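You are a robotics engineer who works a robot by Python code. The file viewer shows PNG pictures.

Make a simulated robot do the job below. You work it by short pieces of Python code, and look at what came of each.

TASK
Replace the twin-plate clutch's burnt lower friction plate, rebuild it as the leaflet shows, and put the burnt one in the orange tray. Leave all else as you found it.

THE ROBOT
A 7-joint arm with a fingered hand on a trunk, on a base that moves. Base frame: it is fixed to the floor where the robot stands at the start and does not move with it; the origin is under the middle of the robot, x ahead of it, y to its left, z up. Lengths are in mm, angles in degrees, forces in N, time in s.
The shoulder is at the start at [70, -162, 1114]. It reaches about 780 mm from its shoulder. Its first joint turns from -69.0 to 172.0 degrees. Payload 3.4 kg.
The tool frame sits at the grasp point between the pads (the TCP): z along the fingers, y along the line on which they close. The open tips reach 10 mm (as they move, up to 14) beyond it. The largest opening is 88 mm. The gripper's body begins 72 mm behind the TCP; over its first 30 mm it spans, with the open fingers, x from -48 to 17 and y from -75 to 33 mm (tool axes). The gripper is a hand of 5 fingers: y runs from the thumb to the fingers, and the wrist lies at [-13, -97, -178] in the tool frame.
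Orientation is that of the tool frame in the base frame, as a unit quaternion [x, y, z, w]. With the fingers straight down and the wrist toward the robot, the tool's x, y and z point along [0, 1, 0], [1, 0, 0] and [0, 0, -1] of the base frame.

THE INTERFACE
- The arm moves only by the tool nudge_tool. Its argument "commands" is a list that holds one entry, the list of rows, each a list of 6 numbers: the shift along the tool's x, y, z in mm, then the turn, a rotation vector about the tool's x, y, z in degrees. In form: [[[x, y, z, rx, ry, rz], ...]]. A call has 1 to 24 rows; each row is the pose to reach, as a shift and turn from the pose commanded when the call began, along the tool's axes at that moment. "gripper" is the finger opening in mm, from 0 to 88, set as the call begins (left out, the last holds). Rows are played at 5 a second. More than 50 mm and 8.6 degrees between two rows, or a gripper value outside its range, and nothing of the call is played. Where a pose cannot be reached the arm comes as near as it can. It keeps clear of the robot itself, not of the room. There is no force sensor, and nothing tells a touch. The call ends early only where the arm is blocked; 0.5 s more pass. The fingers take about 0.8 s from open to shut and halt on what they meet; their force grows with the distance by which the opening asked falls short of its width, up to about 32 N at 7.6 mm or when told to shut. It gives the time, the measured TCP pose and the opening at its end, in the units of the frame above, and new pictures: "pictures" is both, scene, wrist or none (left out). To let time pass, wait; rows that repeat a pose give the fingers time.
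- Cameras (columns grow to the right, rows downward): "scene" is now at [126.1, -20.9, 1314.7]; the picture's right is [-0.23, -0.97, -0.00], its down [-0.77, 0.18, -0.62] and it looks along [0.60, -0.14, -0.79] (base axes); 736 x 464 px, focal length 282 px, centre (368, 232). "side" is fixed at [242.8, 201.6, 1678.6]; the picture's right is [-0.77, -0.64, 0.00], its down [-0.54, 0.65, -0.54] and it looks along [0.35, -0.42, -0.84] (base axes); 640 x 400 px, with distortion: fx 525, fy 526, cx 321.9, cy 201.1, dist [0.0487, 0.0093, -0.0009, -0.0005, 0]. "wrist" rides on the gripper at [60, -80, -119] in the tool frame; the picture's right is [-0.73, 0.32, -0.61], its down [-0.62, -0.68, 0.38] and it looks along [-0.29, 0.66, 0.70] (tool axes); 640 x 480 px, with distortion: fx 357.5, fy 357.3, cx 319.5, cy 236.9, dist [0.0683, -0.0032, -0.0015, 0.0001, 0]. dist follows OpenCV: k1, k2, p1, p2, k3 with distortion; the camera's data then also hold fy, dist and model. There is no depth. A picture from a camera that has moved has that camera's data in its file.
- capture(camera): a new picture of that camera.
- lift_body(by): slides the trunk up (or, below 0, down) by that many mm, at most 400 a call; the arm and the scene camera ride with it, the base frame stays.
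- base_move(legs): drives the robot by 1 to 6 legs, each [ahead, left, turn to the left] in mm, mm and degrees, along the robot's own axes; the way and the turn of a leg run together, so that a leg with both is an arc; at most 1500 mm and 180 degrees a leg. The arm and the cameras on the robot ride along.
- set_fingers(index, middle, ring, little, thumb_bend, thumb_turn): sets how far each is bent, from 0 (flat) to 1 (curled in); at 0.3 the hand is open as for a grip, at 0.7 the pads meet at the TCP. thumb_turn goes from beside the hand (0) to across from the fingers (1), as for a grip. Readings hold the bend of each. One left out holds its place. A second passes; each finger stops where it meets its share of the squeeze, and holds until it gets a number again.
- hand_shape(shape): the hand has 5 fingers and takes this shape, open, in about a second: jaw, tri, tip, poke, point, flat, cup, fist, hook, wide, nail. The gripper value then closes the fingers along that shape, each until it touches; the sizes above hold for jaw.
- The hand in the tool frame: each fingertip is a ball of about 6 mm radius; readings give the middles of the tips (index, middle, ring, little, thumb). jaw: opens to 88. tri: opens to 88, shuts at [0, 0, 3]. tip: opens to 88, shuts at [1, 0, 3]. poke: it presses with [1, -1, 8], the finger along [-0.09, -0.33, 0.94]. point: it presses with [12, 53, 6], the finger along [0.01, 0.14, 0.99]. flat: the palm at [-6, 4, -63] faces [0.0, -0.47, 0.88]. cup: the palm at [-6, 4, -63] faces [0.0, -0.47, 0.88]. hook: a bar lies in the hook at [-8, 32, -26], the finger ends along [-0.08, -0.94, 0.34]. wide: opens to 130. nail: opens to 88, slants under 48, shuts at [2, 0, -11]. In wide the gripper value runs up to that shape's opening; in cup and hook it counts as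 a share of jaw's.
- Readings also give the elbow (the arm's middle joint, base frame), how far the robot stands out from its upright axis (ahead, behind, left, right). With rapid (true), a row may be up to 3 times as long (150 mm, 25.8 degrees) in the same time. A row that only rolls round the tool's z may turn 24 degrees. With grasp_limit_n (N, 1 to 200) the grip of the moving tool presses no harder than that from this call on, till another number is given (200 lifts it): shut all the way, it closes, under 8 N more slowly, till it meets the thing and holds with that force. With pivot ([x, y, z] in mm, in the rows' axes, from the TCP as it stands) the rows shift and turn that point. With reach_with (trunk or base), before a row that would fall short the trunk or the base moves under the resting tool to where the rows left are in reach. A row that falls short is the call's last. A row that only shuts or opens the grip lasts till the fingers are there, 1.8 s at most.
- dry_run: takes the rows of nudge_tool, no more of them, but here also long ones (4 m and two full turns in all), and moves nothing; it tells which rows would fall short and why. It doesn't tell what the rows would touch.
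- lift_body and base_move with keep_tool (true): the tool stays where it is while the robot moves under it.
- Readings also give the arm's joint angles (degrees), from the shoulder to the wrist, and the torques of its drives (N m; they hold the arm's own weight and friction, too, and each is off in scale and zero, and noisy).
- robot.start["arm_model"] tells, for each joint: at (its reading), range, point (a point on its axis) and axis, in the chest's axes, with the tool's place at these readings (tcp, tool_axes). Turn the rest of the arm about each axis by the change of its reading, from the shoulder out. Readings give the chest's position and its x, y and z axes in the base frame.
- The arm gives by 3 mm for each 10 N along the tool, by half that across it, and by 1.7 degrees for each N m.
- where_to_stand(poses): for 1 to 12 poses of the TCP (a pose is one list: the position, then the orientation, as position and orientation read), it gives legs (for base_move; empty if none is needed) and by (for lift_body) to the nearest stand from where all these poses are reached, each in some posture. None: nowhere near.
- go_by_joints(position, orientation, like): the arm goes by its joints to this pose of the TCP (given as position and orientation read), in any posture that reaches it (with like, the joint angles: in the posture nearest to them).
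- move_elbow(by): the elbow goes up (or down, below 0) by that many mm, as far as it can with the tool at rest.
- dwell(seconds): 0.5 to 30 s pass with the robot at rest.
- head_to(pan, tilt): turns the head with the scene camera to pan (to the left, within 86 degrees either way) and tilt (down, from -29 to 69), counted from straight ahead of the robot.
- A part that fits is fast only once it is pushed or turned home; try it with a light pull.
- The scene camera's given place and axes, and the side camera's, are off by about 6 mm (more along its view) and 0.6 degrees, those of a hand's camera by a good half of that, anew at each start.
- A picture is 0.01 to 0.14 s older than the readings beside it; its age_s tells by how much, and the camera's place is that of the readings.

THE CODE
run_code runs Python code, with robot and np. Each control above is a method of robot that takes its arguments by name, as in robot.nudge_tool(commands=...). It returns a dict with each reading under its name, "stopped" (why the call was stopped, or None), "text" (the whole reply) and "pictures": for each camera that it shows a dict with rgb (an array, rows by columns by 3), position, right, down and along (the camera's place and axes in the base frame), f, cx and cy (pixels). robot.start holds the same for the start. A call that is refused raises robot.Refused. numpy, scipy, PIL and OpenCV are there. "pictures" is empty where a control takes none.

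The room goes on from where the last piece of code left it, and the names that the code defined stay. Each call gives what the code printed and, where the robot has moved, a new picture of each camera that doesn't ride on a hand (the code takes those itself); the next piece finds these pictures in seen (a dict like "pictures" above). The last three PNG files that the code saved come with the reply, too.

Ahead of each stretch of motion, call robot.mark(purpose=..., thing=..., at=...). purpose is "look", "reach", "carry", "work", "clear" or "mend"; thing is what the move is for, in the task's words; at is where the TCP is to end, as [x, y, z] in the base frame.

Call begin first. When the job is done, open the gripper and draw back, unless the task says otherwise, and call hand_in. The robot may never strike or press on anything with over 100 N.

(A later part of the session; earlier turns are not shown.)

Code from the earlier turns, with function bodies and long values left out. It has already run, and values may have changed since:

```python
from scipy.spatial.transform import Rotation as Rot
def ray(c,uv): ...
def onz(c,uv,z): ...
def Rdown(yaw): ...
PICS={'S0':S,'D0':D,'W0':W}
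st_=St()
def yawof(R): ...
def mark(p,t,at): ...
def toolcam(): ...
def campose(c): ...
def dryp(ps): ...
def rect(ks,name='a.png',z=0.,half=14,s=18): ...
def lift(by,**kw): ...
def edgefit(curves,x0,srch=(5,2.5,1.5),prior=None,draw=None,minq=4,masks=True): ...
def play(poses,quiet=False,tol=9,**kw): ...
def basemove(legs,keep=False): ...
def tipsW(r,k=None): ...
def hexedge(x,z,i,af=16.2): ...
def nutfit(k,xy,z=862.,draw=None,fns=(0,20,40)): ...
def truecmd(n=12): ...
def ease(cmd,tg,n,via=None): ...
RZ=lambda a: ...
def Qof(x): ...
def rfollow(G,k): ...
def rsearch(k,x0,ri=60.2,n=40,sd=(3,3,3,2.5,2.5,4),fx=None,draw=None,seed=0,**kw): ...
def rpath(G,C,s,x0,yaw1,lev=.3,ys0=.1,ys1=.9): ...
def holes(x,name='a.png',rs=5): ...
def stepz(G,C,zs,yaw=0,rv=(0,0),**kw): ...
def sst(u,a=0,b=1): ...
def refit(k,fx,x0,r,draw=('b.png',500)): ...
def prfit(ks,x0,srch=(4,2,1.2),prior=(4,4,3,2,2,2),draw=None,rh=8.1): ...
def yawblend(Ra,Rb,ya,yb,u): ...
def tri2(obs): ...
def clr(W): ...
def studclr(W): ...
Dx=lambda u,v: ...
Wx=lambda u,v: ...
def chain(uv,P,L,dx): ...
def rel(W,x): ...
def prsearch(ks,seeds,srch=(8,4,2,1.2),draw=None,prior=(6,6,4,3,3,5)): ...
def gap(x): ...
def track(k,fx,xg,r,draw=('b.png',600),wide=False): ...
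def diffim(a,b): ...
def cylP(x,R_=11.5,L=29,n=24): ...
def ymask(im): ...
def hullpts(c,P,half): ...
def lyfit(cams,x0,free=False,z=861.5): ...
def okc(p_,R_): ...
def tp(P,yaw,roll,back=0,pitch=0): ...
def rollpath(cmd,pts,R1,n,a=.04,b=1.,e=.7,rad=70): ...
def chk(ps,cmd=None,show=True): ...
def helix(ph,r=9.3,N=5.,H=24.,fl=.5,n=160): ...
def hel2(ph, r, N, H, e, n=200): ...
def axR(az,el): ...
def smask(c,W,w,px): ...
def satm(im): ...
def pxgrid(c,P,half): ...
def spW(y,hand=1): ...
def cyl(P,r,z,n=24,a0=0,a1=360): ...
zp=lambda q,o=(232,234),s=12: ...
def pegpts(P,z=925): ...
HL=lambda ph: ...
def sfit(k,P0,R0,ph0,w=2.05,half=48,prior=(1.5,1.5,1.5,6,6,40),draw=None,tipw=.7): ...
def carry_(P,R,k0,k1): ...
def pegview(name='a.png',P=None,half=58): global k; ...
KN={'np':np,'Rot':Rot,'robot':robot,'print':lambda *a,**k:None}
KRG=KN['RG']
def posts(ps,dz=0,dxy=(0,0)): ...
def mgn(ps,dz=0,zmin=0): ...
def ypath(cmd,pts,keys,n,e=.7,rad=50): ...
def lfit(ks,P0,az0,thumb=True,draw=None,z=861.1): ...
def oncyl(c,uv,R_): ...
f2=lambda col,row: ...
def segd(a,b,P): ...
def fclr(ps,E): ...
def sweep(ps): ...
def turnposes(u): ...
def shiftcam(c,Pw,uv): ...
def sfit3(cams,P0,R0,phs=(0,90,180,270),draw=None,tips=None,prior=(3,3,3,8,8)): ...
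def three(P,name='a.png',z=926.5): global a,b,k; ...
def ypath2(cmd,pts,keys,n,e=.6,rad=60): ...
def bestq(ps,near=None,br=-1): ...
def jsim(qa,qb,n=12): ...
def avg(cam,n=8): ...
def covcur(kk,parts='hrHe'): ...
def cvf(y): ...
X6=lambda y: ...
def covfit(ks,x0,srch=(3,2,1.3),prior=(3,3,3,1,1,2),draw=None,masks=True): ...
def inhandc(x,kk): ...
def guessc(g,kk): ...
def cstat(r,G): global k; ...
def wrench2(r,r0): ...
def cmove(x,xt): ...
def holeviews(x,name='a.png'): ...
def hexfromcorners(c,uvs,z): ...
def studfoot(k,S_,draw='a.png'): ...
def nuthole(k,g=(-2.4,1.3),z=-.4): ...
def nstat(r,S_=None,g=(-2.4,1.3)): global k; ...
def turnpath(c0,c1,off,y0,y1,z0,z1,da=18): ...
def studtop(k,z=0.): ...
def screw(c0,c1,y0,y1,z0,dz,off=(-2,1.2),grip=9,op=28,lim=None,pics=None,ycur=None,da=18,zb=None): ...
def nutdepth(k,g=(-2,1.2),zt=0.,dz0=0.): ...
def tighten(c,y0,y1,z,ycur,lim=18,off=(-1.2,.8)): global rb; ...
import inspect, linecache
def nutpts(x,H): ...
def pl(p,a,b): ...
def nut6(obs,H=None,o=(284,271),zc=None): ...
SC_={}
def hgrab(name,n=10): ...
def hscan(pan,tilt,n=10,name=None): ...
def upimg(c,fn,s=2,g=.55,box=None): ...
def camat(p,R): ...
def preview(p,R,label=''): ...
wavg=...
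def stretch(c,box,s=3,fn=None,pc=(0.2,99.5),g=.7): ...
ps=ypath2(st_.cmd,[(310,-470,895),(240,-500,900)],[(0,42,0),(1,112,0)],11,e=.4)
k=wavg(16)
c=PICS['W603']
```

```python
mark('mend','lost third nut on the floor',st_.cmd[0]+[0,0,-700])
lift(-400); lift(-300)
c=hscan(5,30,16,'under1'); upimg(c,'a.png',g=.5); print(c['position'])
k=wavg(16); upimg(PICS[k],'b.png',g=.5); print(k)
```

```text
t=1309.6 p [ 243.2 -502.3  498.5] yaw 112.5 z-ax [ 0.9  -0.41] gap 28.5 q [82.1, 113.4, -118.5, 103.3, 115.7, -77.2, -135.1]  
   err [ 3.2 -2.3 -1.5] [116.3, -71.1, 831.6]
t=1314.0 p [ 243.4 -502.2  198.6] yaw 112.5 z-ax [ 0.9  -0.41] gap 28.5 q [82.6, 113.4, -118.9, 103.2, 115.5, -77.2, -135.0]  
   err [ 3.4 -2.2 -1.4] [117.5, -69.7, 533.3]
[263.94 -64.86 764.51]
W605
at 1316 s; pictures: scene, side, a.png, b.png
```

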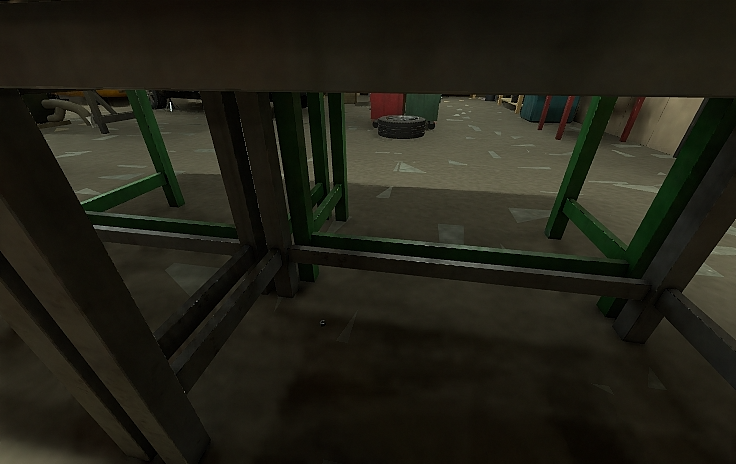

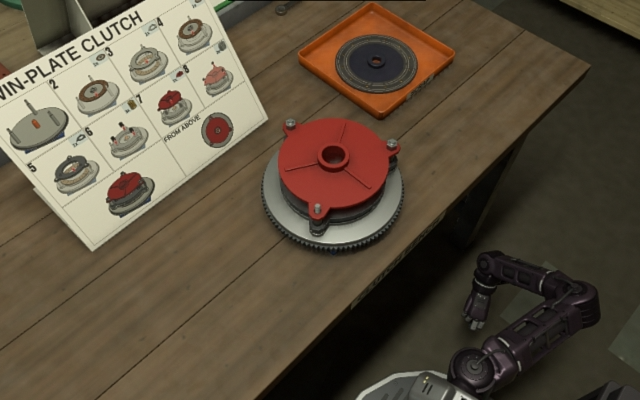

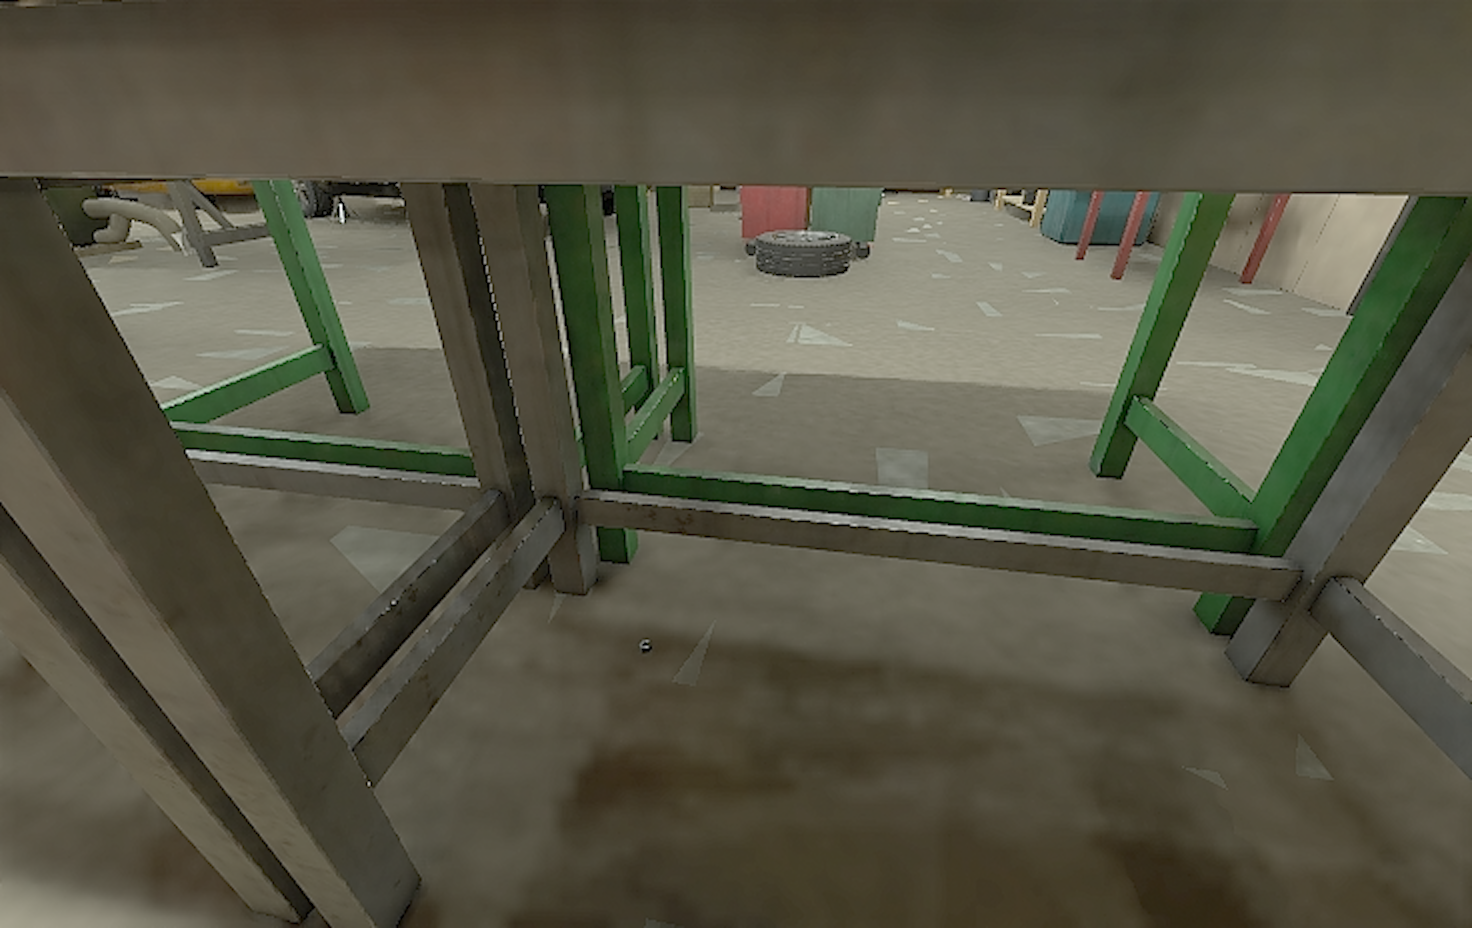

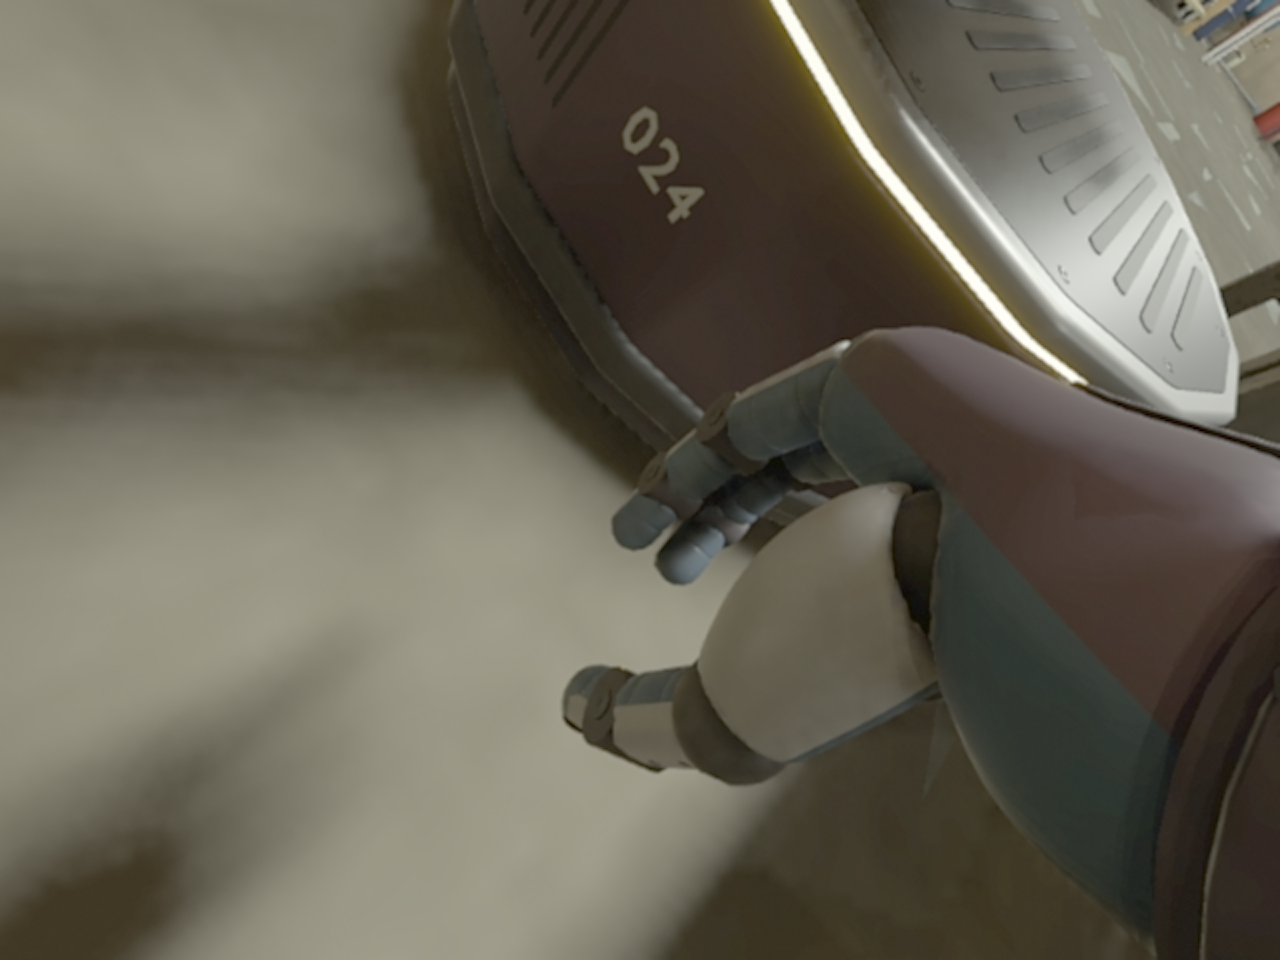

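```python
c=SC_['under1']
print('nut',onz(c,(322.3,322.8),8))
for uv in [(211,441),(201,464),(277,297),(294,297),(299,288),(622,341),(645,343)]: print('foot',uv,np.round(onz(c,uv,0)))
def onplane(c,uv,n,d0):
    o=np.array(c['position']); r_=ray(c,uv); return o+r_*((d0-o@n)/(r_@n))
n_=np.array([1,-.086,0])
print('apron',[np.round(onplane(c,uv,n_,476)) for uv in [(30,89),(368,93),(700,97)]])
print('back rail',[np.round(onplane(c,uv,n_,1065)) for uv in [(292,250),(292,263),(640,284),(640,299)]])
n2=np.array([.086,1,0]); print('side rail',[np.round(onplane(c,uv,n2,400)) for uv in [(176,376),(186,392),(279,252),(282,267)]])
def marg(p,R,bx,hd,cz=533):
    Rz_=RZ(hd); pr=Rz_.T@(np.array(p,float)-[bx[0],bx[1],cz]); Q,E=KN['allik'](pr,Rz_.T@R,np.arange(0,360,4.))
    if not len(Q): return None
    mg=np.minimum(Q-KRG[:,0],KRG[:,1]-Q).min(1); m=(Q[:,5]<0)&(Q[:,2]<0)
    out=[]
    for mm in (m,np.ones(len(Q),bool)):
        if mm.any(): i=np.where(mm)[0][mg[mm].argmax()]; out.append((round(mg[i]),np.round(Q[i]).astype(int).tolist(),np.round(Rz_@E[i]+[bx[0],bx[1],cz]).astype(int).tolist()))
        else: out.append(None)
    return out
for bx,hd in [((240,120),60),((265,110),75),((285,80),90)]:
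    for y_ in (-25,0,25,50): print(bx,hd,y_,marg((935,157,11),Rdown(y_),bx,hd))
```

```text
nut [931.65 151.84   8.  ]
foot (211, 441) [561. 334.   0.]
foot (201, 464) [516. 331.   0.]
foot (277, 297) [1049.  358.    0.]
foot (294, 297) [1055.  293.    0.]
foot (299, 288) [1107.  289.    0.]
foot (622, 341) [ 954. -834.    0.]
foot (645, 343) [ 952. -903.    0.]
apron [array([496., 234., 750.]), array([472., -46., 751.]), array([ 456., -235.,  751.])]
back rail [array([1090.,  286.,  196.]), array([1090.,  294.,  136.]), array([ 994., -825.,  205.]), array([ 992., -849.,  148.])]
side rail [array([575., 351., 228.]), array([577., 350., 170.]), array([1038.,  311.,  220.]), array([1039.,  311.,  155.])]
(240, 120) 60 -25 [(37, [45, 54, -105, 39, 56, -36, 112], [685, 108, 384]), (37, [45, 54, -105, 39, -124, 36, -68], [685, 108, 384])]
(240, 120) 60 0 [(43, [42, 59, -104, 45, 38, -20, 109], [689, 76, 394]), (43, [24, 21, 63, 45, -12, -38, -2], [593, 142, 284])]
(240, 120) 60 25 [(36, [39, 59, -107, 38, -121, -4, -110], [686, 70, 389]), (36, [39, 59, -107, 38, 59, 4, 70], [686, 70, 389])]
(240, 120) 60 50 None
(265, 110) 75 -25 [(44, [19, 70, -82, 54, 46, -36, 128], [720, 110, 409]), (44, [31, 21, 102, 54, -46, -36, 15], [605, 235, 292])]
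(265, 110) 75 0 [(55, [-8, 69, -48, 57, 23, -24, 117], [710, 66, 404]), (55, [-8, 69, -48, 57, 23, -24, 117], [710, 66, 404])]
(265, 110) 75 25 [(48, [-18, 66, -32, 50, 12, -3, 99], [699, 46, 394]), (48, [-17, 39, 35, 50, 51, -30, -7], [628, 40, 309])]
(265, 110) 75 50 [(27, [19, 64, -118, 29, -105, -36, -115], [705, 105, 380]), (27, [19, 64, -118, 29, 75, 36, 65], [705, 105, 380])]
(285, 80) 90 -25 [(38, [-26, 70, -37, 58, 43, -35, 134], [729, 117, 416]), (39, [17, 24, 107, 58, -37, -42, 20], [596, 224, 273])]
(285, 80) 90 0 [(27, [-36, 70, -33, 60, 12, -22, 145], [730, 99, 424]), (41, [-25, 28, 54, 60, 15, -40, 39], [612, 56, 290])]
(285, 80) 90 25 [(34, [7, 73, -113, 53, -53, -29, -136], [732, 153, 417]), (43, [-23, 28, 66, 53, 45, -37, -18], [614, 61, 289])]
(285, 80) 90 50 [(32, [-2, 65, -115, 34, -79, -44, -121], [715, 133, 383]), (32, [-2, 65, -115, 34, 101, 44, 59], [715, 133, 383])]
at 1316 s; pictures: none, as the robot has not moved
```

```python
NF=np.array([933,154.])
for y_ in (-30,0,25): print(y_,marg((933,154,11),Rdown(y_),(230,115),62)[0])
BASE0=np.array(st_.r['robot x, y, heading'])
mark('mend','lost third nut on the floor',(670,21,198))
r=basemove([[0,0,62],[214,-16,0]]); print(r['text'])
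```

```text
-30 (28, [47, 50, -117, 30, 74, -33, 109], [671, 131, 378])
0 (39, [41, 59, -105, 41, 43, -16, 107], [679, 85, 392])
25 (30, [39, 58, -113, 32, -129, -8, -94], [674, 82, 382])
t=1320.5 p [672.   28.  196.7] yaw 174.9 z-ax [0.68 0.62] gap 28.5 q [82.6, 113.3, -119.0, 103.1, 115.6, -77.2, -135.1]  
   base [229.2 113.6  62.8] err [ 0.75  2.68 -3.3 ]
time: 1320.5
position: [672.0, 28.0, 196.7]
orientation: [-0.675, 0.738, 0.0, 0.008]
finger_gap: 28.5
shape: tri
bend: [0.56, 0.57, 0.95, 0.96, 0.57, 1.0]
fingertips: [[7.6, 20.1, 3.6], [-6.7, 20.5, 3.3], [-21.2, -6.2, -46.0], [-31.4, -6.5, -52.4], [0.2, -20.9, 2.9]]
joint angles: [82.6, 113.3, -119.0, 103.1, 115.6, -77.2, -135.1]
joint torques: [-0.92, 1.24, 0.31, -0.09, 0.37, -0.29, -0.05]
elbow: [617.5, -125.5, 532.7]
trunk travel left (down, up): [-19.0, 921.0]
robot x, y, heading: [229.2, 113.6, 62.8]
stands out: [261.0, 261.0, 261.0, 574.0]
chest position: [230.0, 112.8, 532.5]
chest axes: [[0.4599, 0.888, 0.0009], [-0.888, 0.4598, 0.0025], [0.0018, -0.002, 1.0]]
head pan, tilt: [5.1, 30.0]
at 1321 s; pictures: scene, side
```

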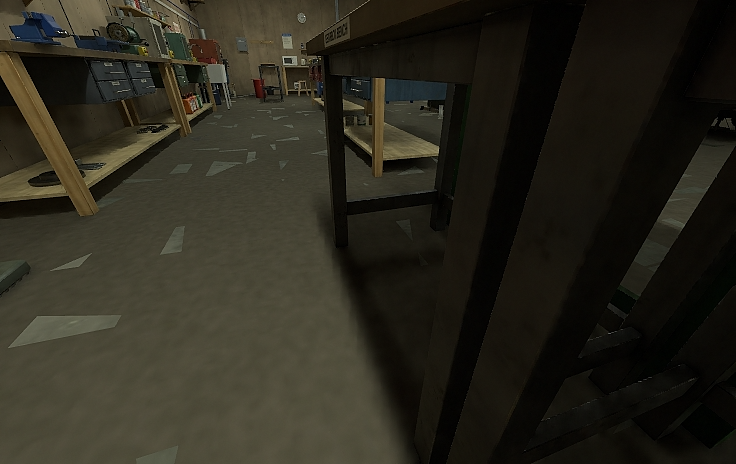

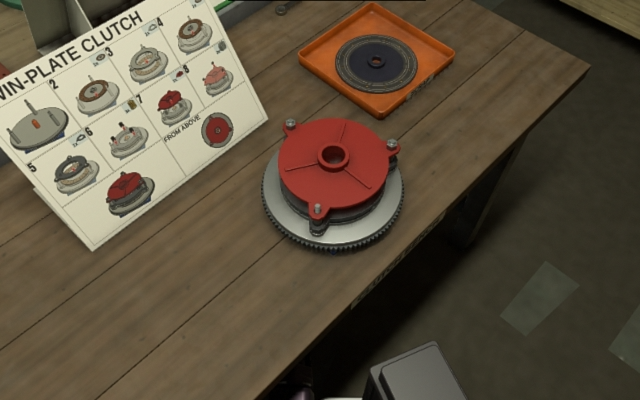

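```python
st_.cmd=truecmd(30)[:2]; print(st_.cmd[0],yawof(st_.cmd[1]))
c=hscan(-62,48,12,'under2'); upimg(c,'a.png',g=.5); print(c['position'])
ps=ypath2(st_.cmd,[(790,80,170),(922,152,65)],[(0,175,0),(.75,25,0),(1,0,0)],24,e=.15); print(chk(ps,show=False)); print(dryp(ps))
```

```text
[673.12  26.87 198.07] 174.3709371795428
[336.91 154.75 735.41]
[21.2  8. ]
would fall short: row 19, 21, 22, 23, 24 (row 19: joint 5 at its end (1 is at the shoulder); short by 3.0 mm and 1.0 degrees; another posture of the arm reaches the last pose; with reach_with the robot looks for a place from which the rows are in reach)
fingertips at the last pose, as now bent (base frame): [[938.0, 161.0, 56.0], [938.0, 147.0, 57.0], [913.0, 133.0, 106.0], [913.0, 123.0, 112.0], [897.0, 154.0, 59.0]]
at 1322 s; pictures: scene, side, a.png
```

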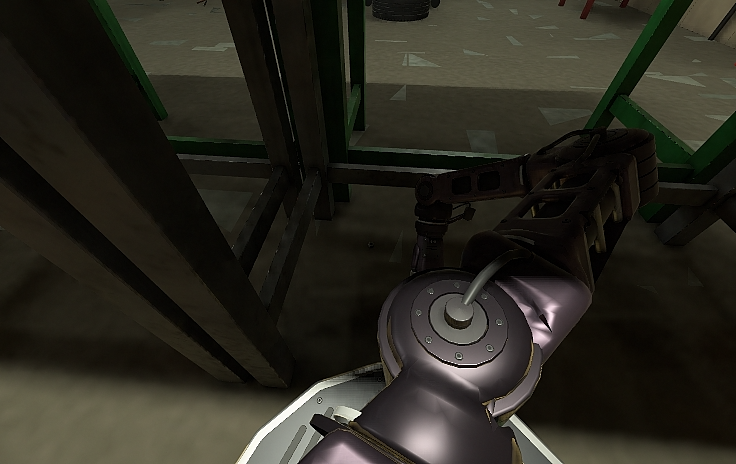

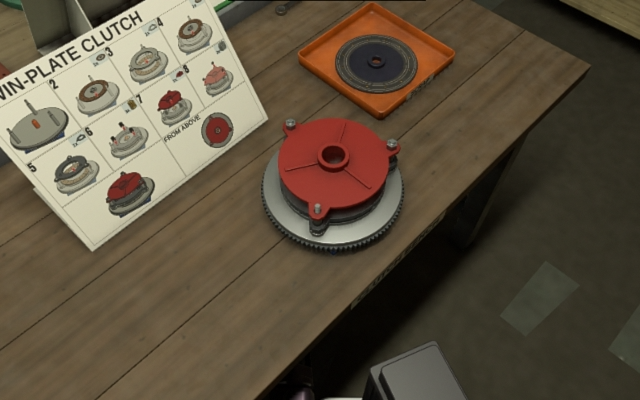

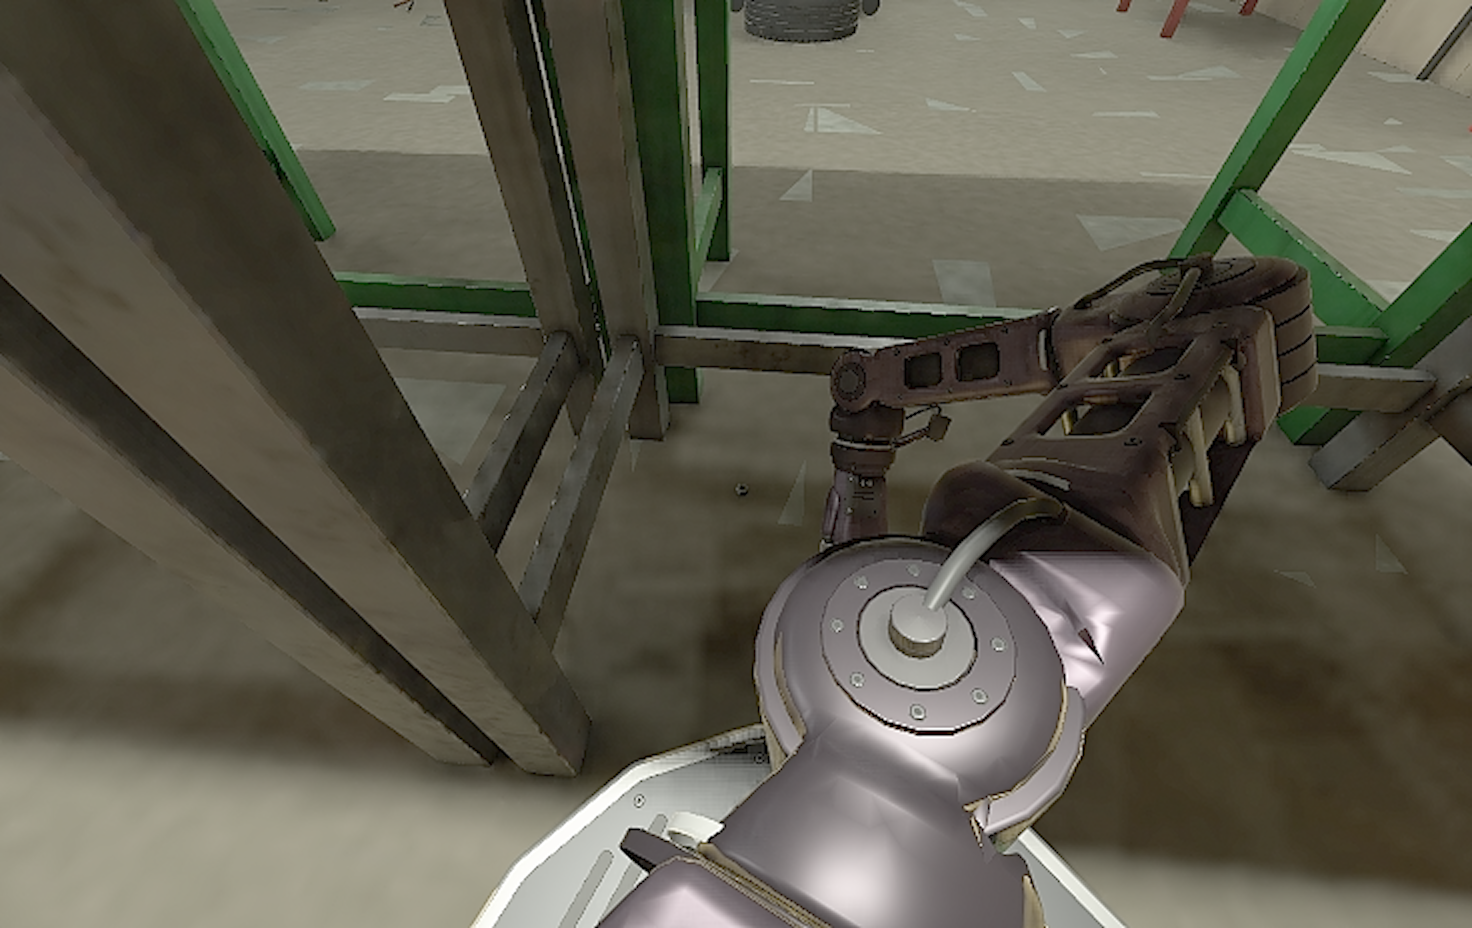

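```python
print('nut',onz(c,(370.5,244.5),8))
for via,ky in [((740,60,170),[(0,174.4,0),(.3,40,0),(.6,0,0),(1,-5,0)]),((760,70,160),[(0,174.4,0),(.4,20,0),(.7,-10,0),(1,-10,0)]),((760,70,160),[(0,174.4,0),(.25,50,0),(.5,0,0),(1,0,0)]),((800,80,150),[(0,174.4,0),(.5,20,0),(.8,-15,0),(1,-15,0)])]:
    ps=ypath2(st_.cmd,[via,(922,152,65)],ky,24,e=.0); t=dryp(ps+[]); print(via,ky,chk(ps,show=False),t.split('\n')[0])
```

```text
nut [931.27 153.36   8.  ]
(740, 60, 170) [(0, 174.4, 0), (0.3, 40, 0), (0.6, 0, 0), (1, -5, 0)] [47.1  8.6] would fall short: row 21, 22, 23, 24 (row 21: joint 1, 5 at its end (1 is at the shoulder); short by 15.0 mm and 5.0 degrees; another posture of the arm reaches the last pose; with reach_with the robot looks for a place from which the rows are in reach)
(760, 70, 160) [(0, 174.4, 0), (0.4, 20, 0), (0.7, -10, 0), (1, -10, 0)] [48.7  8.8] would fall short: row 20, 21, 22, 23, 24 (row 20: joint 1, 5 at its end (1 is at the shoulder); short by 4.0 mm and 2.0 degrees; another posture of the arm reaches the last pose; with reach_with the robot looks for a place from which the rows are in reach)
(760, 70, 160) [(0, 174.4, 0), (0.25, 50, 0), (0.5, 0, 0), (1, 0, 0)] [48.1  8.7] would fall short: row 21, 22, 23, 24 (row 21: joint 1, 5 at its end (1 is at the shoulder); short by 22.0 mm and 4.0 degrees; another posture of the arm reaches the last pose; with reach_with the robot looks for a place from which the rows are in reach)
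(800, 80, 150) [(0, 174.4, 0), (0.5, 20, 0), (0.8, -15, 0), (1, -15, 0)] [48.7  8.8] would fall short: row 20, 21, 22, 23, 24 (row 20: joint 1, 5 at its end (1 is at the shoulder); short by 3.0 mm and 2.0 degrees; another posture of the arm reaches the last pose; with reach_with the robot looks for a place from which the rows are in reach)
at 1322 s; pictures: scene, side
```

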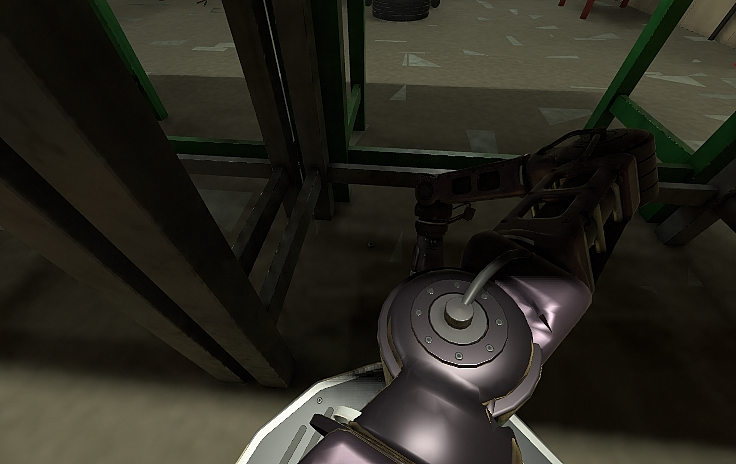

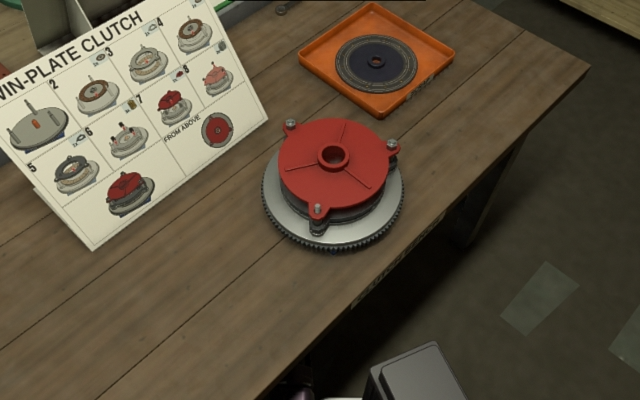

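```python
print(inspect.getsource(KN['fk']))
bx=np.array(st_.r['robot x, y, heading']); chp=np.array(st_.r['chest position']); Rz_=RZ(bx[2])
def sols(p,R,step=6.):
    Q,E=KN['allik'](Rz_.T@(np.array(p,float)-chp),Rz_.T@R,np.arange(0,360,step)); mg=np.minimum(Q-KRG[:,0],KRG[:,1]-Q).min(1); return Q,E@Rz_.T+chp,mg
for pz in [(922,152,65),(932,153,11)]:
    Q,E,mg=sols(pz,Rdown(0),10.); print(pz)
    for q_,e_,m_ in zip(Q,E,mg):
        if q_[2]<0 and q_[5]<0 and m_>0: print('  ',np.round(q_),np.round(e_),round(m_))
```

```text
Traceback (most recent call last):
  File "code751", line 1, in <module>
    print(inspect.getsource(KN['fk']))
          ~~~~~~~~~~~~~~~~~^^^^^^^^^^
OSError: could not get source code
at 1322 s; pictures: none, as the robot has not moved
```

```python
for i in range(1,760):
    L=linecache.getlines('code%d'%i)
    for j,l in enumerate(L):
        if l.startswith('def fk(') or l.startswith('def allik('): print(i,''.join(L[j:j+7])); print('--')
bx=np.array(st_.r['robot x, y, heading']); chp=np.array(st_.r['chest position']); Rz_=RZ(bx[2])
def sols(p,R,step=6.):
    Q,E=KN['allik'](Rz_.T@(np.array(p,float)-chp),Rz_.T@R,np.arange(0,360,step)); mg=np.minimum(Q-KRG[:,0],KRG[:,1]-Q).min(1); return Q,E@Rz_.T+chp,mg
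for pz in [(922,152,65),(932,153,11)]:
    Q,E,mg=sols(pz,Rdown(0),10.); print(pz)
    for q_,e_,m_ in zip(Q,E,mg):
        if q_[2]<0 and q_[5]<0 and m_>0: print('  ',np.round(q_),np.round(e_),round(m_))
print(KN['fk'](np.array(st_.r['joint angles'])))
```

```text
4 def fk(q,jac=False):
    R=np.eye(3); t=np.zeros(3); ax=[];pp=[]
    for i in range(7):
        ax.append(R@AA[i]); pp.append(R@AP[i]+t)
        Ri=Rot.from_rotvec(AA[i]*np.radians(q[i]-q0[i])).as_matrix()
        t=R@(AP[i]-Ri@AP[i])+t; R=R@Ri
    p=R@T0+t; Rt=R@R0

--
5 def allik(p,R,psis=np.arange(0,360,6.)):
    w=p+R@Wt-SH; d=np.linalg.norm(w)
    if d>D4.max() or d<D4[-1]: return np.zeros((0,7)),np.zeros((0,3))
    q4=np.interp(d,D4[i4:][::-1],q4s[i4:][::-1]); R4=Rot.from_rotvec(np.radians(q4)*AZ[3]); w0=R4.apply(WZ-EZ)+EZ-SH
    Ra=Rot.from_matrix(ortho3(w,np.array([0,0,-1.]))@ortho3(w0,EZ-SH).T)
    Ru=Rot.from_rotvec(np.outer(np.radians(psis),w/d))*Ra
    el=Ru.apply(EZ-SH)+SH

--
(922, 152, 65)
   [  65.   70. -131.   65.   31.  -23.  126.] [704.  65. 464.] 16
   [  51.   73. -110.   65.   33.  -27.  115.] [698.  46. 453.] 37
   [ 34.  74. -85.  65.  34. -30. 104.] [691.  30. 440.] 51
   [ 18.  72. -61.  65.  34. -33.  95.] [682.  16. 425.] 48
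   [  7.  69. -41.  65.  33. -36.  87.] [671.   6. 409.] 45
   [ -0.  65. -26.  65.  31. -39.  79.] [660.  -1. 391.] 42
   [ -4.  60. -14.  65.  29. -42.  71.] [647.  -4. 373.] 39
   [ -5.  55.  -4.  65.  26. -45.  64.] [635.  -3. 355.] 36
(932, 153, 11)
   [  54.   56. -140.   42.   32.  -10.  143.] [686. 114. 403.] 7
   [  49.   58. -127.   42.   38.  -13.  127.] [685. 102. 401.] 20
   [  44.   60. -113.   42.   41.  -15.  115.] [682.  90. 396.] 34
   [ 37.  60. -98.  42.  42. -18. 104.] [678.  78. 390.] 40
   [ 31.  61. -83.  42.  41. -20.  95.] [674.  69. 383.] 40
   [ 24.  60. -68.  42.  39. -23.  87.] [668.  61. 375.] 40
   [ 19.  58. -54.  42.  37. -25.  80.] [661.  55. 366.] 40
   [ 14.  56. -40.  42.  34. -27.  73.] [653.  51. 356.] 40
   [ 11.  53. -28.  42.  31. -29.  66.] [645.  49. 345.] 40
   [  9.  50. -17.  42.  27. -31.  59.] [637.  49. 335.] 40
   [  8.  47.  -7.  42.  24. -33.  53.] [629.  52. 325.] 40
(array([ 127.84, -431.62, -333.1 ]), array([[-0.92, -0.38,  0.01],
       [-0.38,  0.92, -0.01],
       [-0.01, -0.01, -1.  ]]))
at 1322 s; pictures: none, as the robot has not moved
```

```python
for via,ky in [((800,90,200),[(0,174.4,0,0),(.35,80,0,15),(.7,10,0,12),(1,0,0,0)]),((800,90,200),[(0,174.4,0,0),(.35,80,0,-15),(.7,10,0,-12),(1,0,0,0)]),((830,100,270),[(0,174.4,0),(.6,15,0),(1,0,0)]),((860,120,240),[(0,174.4,0),(.6,15,0),(1,0,0)])]:
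    ps=ypath2(st_.cmd,[via,(922,152,65)],ky,26,e=.0); t=dryp(ps[1::2]); print(via,ky,chk(ps,show=False),t.split('\n')[0])
```

```text
(800, 90, 200) [(0, 174.4, 0, 0), (0.35, 80, 0, 15), (0.7, 10, 0, 12), (1, 0, 0, 0)] [30.9  7.4] every row is in reach
(800, 90, 200) [(0, 174.4, 0, 0), (0.35, 80, 0, -15), (0.7, 10, 0, -12), (1, 0, 0, 0)] [30.9  7.9] would fall short: row 11, 12, 13 (row 11: joint 5 at its end (1 is at the shoulder); short by 5.0 mm and 3.0 degrees; another posture of the arm reaches the last pose; with reach_with the robot looks for a place from which the rows are in reach)
(830, 100, 270) [(0, 174.4, 0), (0.6, 15, 0), (1, 0, 0)] [42.2  7.7] would fall short: row 12, 13 (row 12: joint 1, 5 at its end (1 is at the shoulder); short by 17.0 mm and 2.0 degrees; another posture of the arm reaches the last pose; with reach_with the robot looks for a place from which the rows are in reach)
(860, 120, 240) [(0, 174.4, 0), (0.6, 15, 0), (1, 0, 0)] [41.8  7.7] would fall short: row 12, 13 (row 12: joint 1, 5 at its end (1 is at the shoulder); short by 16.0 mm and 2.0 degrees; another posture of the arm reaches the last pose; with reach_with the robot looks for a place from which the rows are in reach)
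at 1322 s; pictures: scene, side
```

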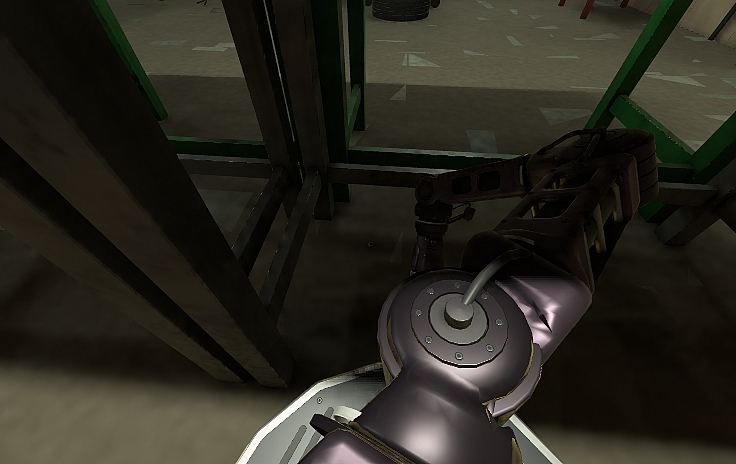

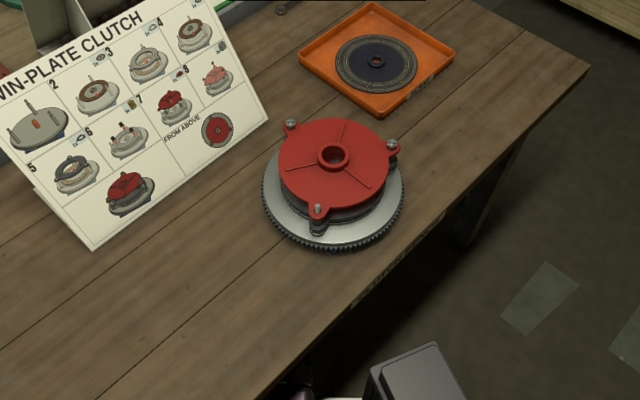

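```python
ps=ypath2(st_.cmd,[(800,90,200),(925,152,60)],[(0,174.4,0,0),(.35,80,0,18),(.7,10,0,14),(1,0,0,0)],24,e=.06); print(chk(ps,show=False)); t=dryp(ps); print(t)
t2=dryp(ps[1::2]+[(np.array([932,153,11.]),Rdown(0)),(np.array([932,153,100.]),Rdown(0))]); print(t2)
if t.startswith('every') and t2.startswith('every'):
    mark('reach','lost third nut',(932,153,11)); r=play(ps)
    k=wavg(12); upimg(PICS[k],'a.png',g=.55); print(k,campose(PICS[k])[0])
```

```text
[31.6  8.2]
every row is in reach
fingertips at the last pose, as now bent (base frame): [[941.0, 161.0, 51.0], [941.0, 147.0, 52.0], [916.0, 133.0, 101.0], [916.0, 123.0, 107.0], [900.0, 154.0, 54.0]]
every row is in reach
fingertips at the last pose, as now bent (base frame): [[949.0, 163.0, 91.0], [949.0, 149.0, 92.0], [924.0, 134.0, 141.0], [924.0, 125.0, 147.0], [908.0, 155.0, 93.0]]
t=1328.2 p [922.  154.4  55.5] yaw 0.4 z-ax [-1.13 -0.33] gap 28.5 q [41.5, 71.6, -96.0, 61.8, 36.4, -27.0, 106.0]  
   err [-3.   2.4 -4.5] [-0.32  1.13  0.4 ]
W606 [920.82 153.81  55.72]
at 1328 s; pictures: scene, side, a.png
```

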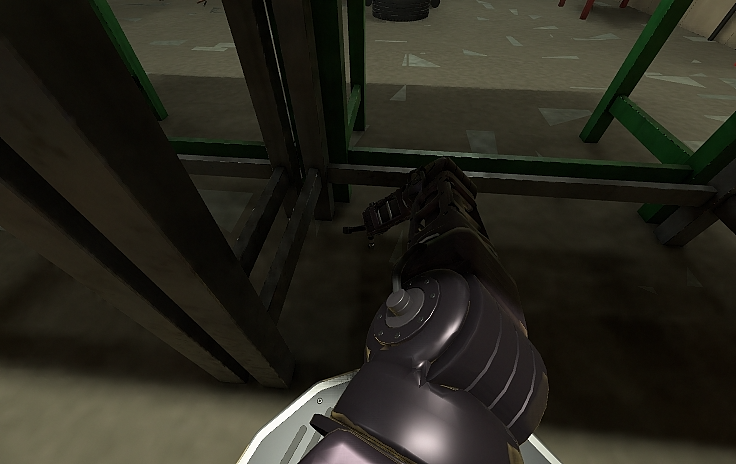

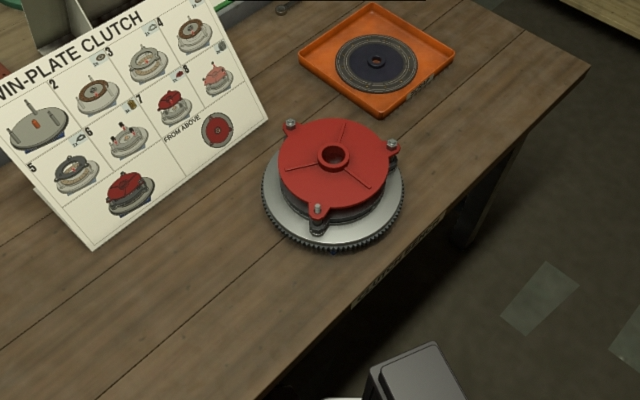

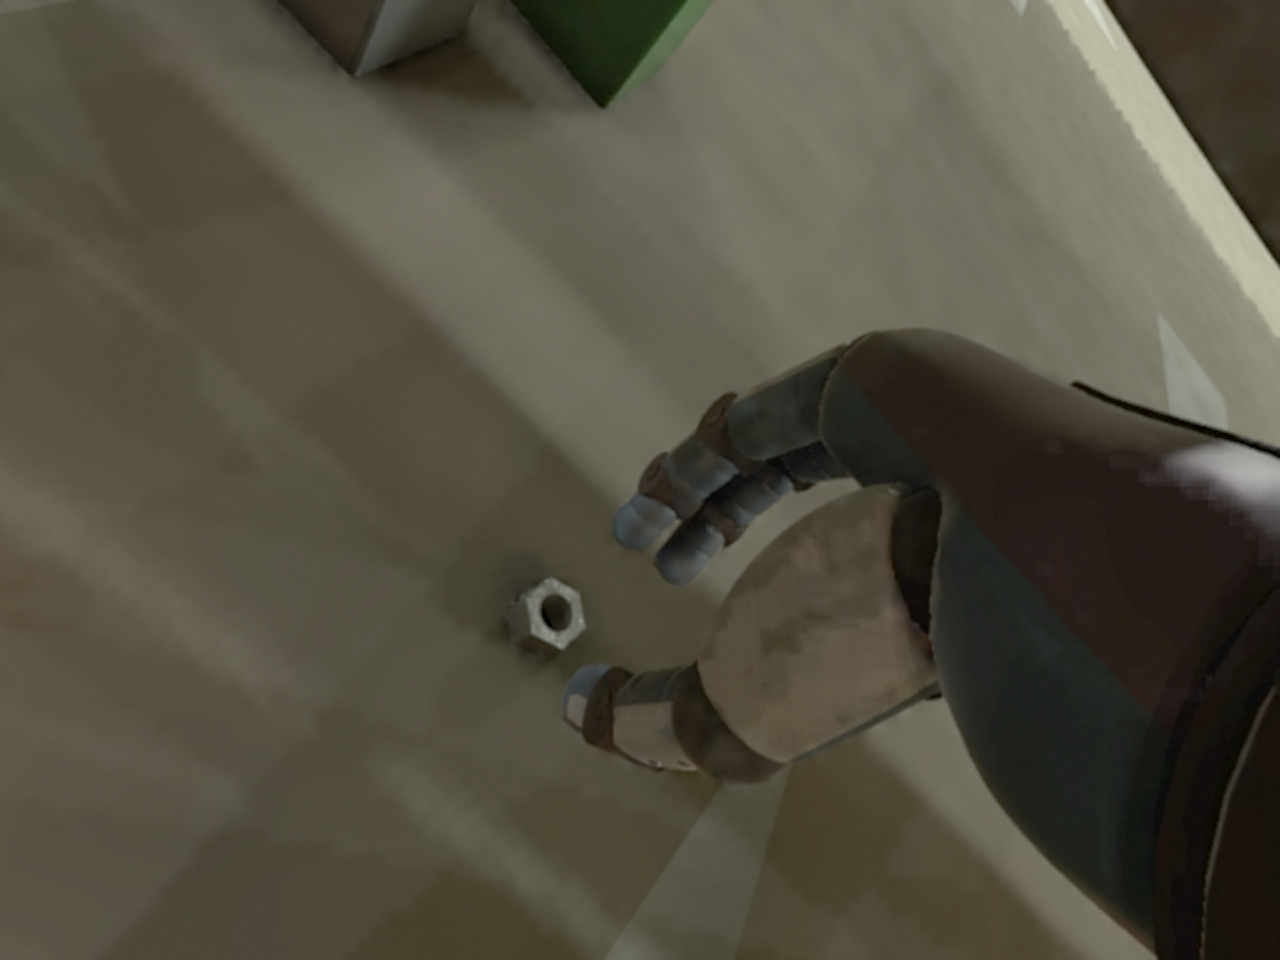

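```python
c=PICS[k]; c['avg']=avg('wrist',20); c['rgb']=np.clip(c['avg']*2.2,0,255).astype('u1')
g=onz(c,(277.5,306.5),12); print(g, nutfit(k,g[:2],12.))
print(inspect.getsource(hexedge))
def nutfit3(k,xy,fn,z=12.,draw=None):
    cur=[(k,lambda x,i=i:hexedge(x[:3],x[3],i)) for i in range(6)]
    return edgefit(cur,[xy[0],xy[1],fn,z],srch=(3,2,1.5),prior=[10,10,20,10],masks=False,draw=draw)
nf=nutfit(k,g[:2],12.)[0]; print(nutfit3(k,nf[:2],nf[2],draw=('a.png',700)))
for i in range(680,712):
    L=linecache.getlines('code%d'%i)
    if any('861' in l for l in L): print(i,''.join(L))
```

```text
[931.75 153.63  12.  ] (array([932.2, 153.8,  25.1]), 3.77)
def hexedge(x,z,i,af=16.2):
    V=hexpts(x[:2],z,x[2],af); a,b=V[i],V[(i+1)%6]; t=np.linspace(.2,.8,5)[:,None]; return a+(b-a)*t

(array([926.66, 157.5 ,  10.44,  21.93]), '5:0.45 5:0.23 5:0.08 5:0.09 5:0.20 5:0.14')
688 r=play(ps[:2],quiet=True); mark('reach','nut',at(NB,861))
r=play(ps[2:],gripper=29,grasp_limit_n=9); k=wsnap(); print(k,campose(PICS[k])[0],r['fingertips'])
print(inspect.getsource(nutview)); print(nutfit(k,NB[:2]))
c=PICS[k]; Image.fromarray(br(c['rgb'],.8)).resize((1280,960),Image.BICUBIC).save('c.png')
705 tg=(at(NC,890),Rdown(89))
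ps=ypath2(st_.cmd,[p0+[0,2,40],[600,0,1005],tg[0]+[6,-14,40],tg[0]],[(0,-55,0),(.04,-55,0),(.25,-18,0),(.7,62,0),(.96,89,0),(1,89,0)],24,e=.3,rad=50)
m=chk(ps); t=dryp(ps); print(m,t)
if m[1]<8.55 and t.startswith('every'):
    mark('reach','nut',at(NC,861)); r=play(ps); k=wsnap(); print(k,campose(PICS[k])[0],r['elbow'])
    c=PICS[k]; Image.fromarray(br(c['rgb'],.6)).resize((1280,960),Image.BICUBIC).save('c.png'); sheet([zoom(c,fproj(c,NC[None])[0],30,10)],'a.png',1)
at 1328 s; pictures: a.png
```

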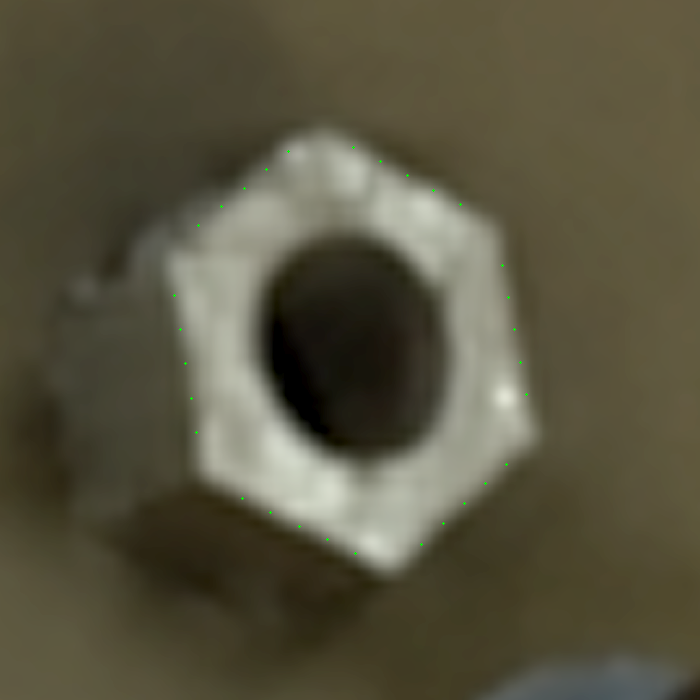

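```python
d=np.array([-3.8,2.0,-4.6]); R=Rdown(8.)
tg=(np.array([931.8,153.6,14.])-d-R@[-2,.6,0],R); ps=ease(st_.cmd,tg,6,via=tg[0]+[0,0,20]); t=dryp(ps); print(t)
if t.startswith('every'):
    r=play(ps); k=wavg(20); c=PICS[k]; c['rgb']=np.clip(c['avg']*2.2,0,255).astype('u1')
    print(campose(c)[0],tipsW(r,k)[[0,1,4]],r['elbow']); print(nutfit(k,[931.8,153.6],12.,fns=(10,)),nutfit3(k,[931.8,153.6],10,draw=('b.png',600)))
    rect([k],'a.png',z=2,half=24,s=16)
```

```text
every row is in reach
fingertips at the last pose, as now bent (base frame): [[949.0, 165.0, 9.0], [951.0, 152.0, 10.0], [928.0, 134.0, 60.0], [930.0, 124.0, 66.0], [909.0, 152.0, 12.0]]
t=1329.7 p [928.8 156.2  14.1] yaw 8.8 z-ax [-1.19 -0.34] gap 28.5 q [38.2, 61.4, -100.7, 41.7, 43.6, -10.8, 96.6]  
   err [-5.93  2.7  -4.5 ] [-0.33  1.2   0.76]
[930.43 155.06  13.31] [[949.  165.6   9.3]
 [951.6 151.6   9.6]
 [909.7 152.   10.9]] [682.5, 73.8, 397.0]
(array([932.7, 152.9,  10.2]), 5.64) (array([926.65, 157.01,  10.31,  20.45]), '5:0.71 5:0.26 5:0.19 5:0.19 5:0.19 4:0.13')
at 1330 s; pictures: scene, side, b.png, a.png
```

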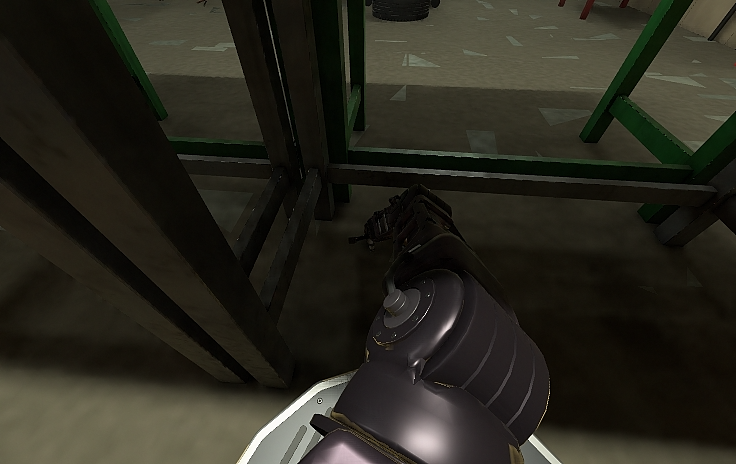

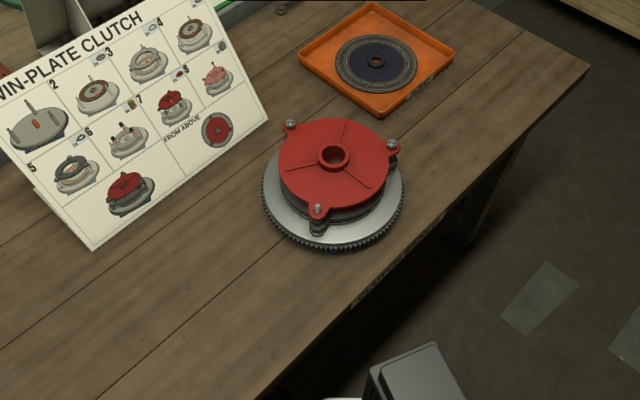

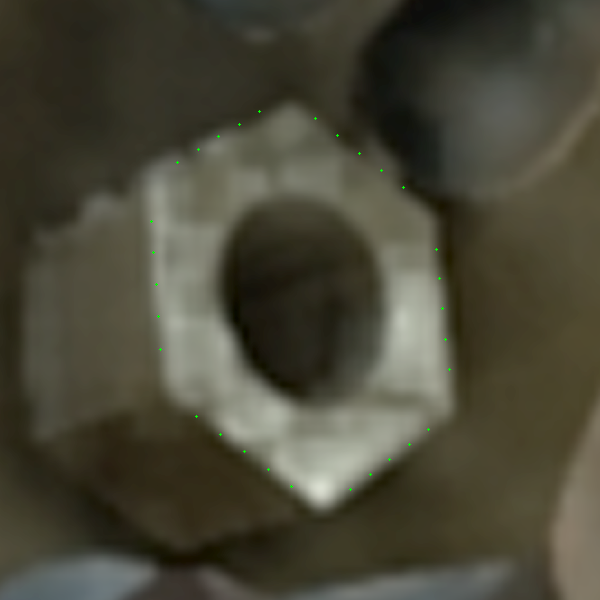

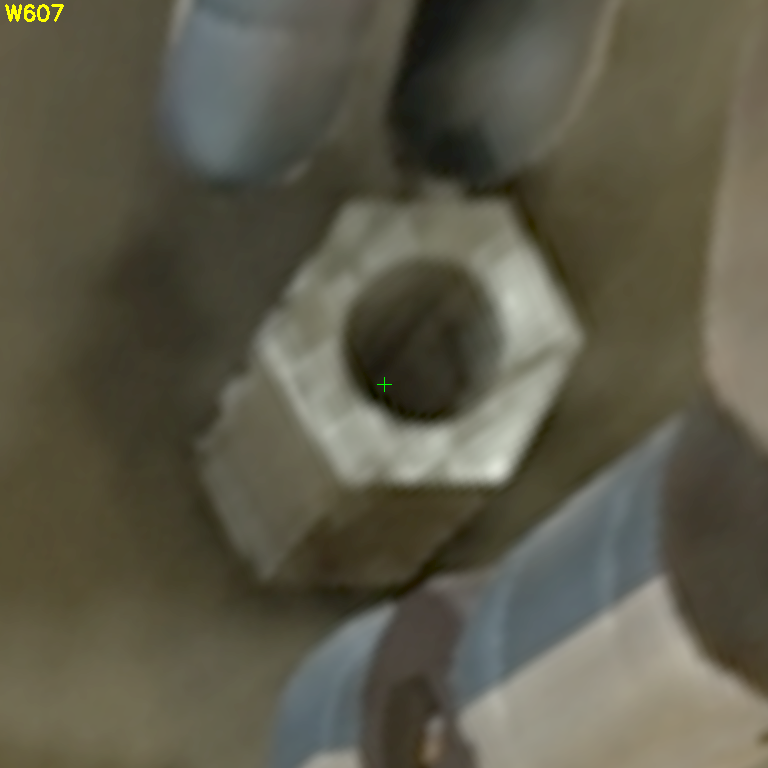

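```python
def hextool(q,g,z0=0.):
    tc=dict(toolcam()); tc['rgb']=PICS[q]['rgb']
    def hx(x,i):
        a0,a1=np.radians(x[3]+60*i-30),np.radians(x[3]+60*i+30); A,B=9.9*np.array([np.cos(a0),np.sin(a0)]),9.9*np.array([np.cos(a1),np.sin(a1)]); t=np.linspace(.15,.85,10)[:,None]
        return np.c_[x[:2]+A+(B-A)*t,np.full(10,x[2])]
    x,info=edgefit([(tc,lambda x,i=i:hx(x,i)) for i in range(6)],[g[0],g[1],z0,30],srch=(3,2,1.2),prior=[10,10,15,20],minq=2,masks=False); return np.round(x,2),info
for q in ['W%d'%i for i in list(range(544,552))+list(range(572,577))]: print(q,np.round(campose(PICS[q])[0],1),round(yawof(PICS[q]['tR'])))
print(k,hextool(k,(-2.3,2.7),2))
```

```text
W544 [ 575.9 -232.   989.8] 27
W545 [ 575.9 -231.6  971.7] 27
W546 [ 575.8 -232.8  971.5] 27
W547 [481.5 121.8 892.4] 55
W548 [483.  124.1 861.6] 56
W549 [483.  124.3 862.1] 56
W550 [482.4 121.8 895. ] 56
W551 [ 679.1 -243.4  994.2] 98
W572 [ 681.  -240.1  972.3] -55
W573 [494.9 238.2 892.9] 89
W574 [489.6 240.6 860.3] 87
W575 [492.2 240.9 860.5] 87
W576 [496.4 225.8 923.7] 87
W607 (array([-0.53,  0.3 , -1.37, 29.3 ]), '9:0.55 8:0.13 10:0.20 10:0.10 10:0.04 10:0.31')
at 1330 s; pictures: none, as the robot has not moved
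```

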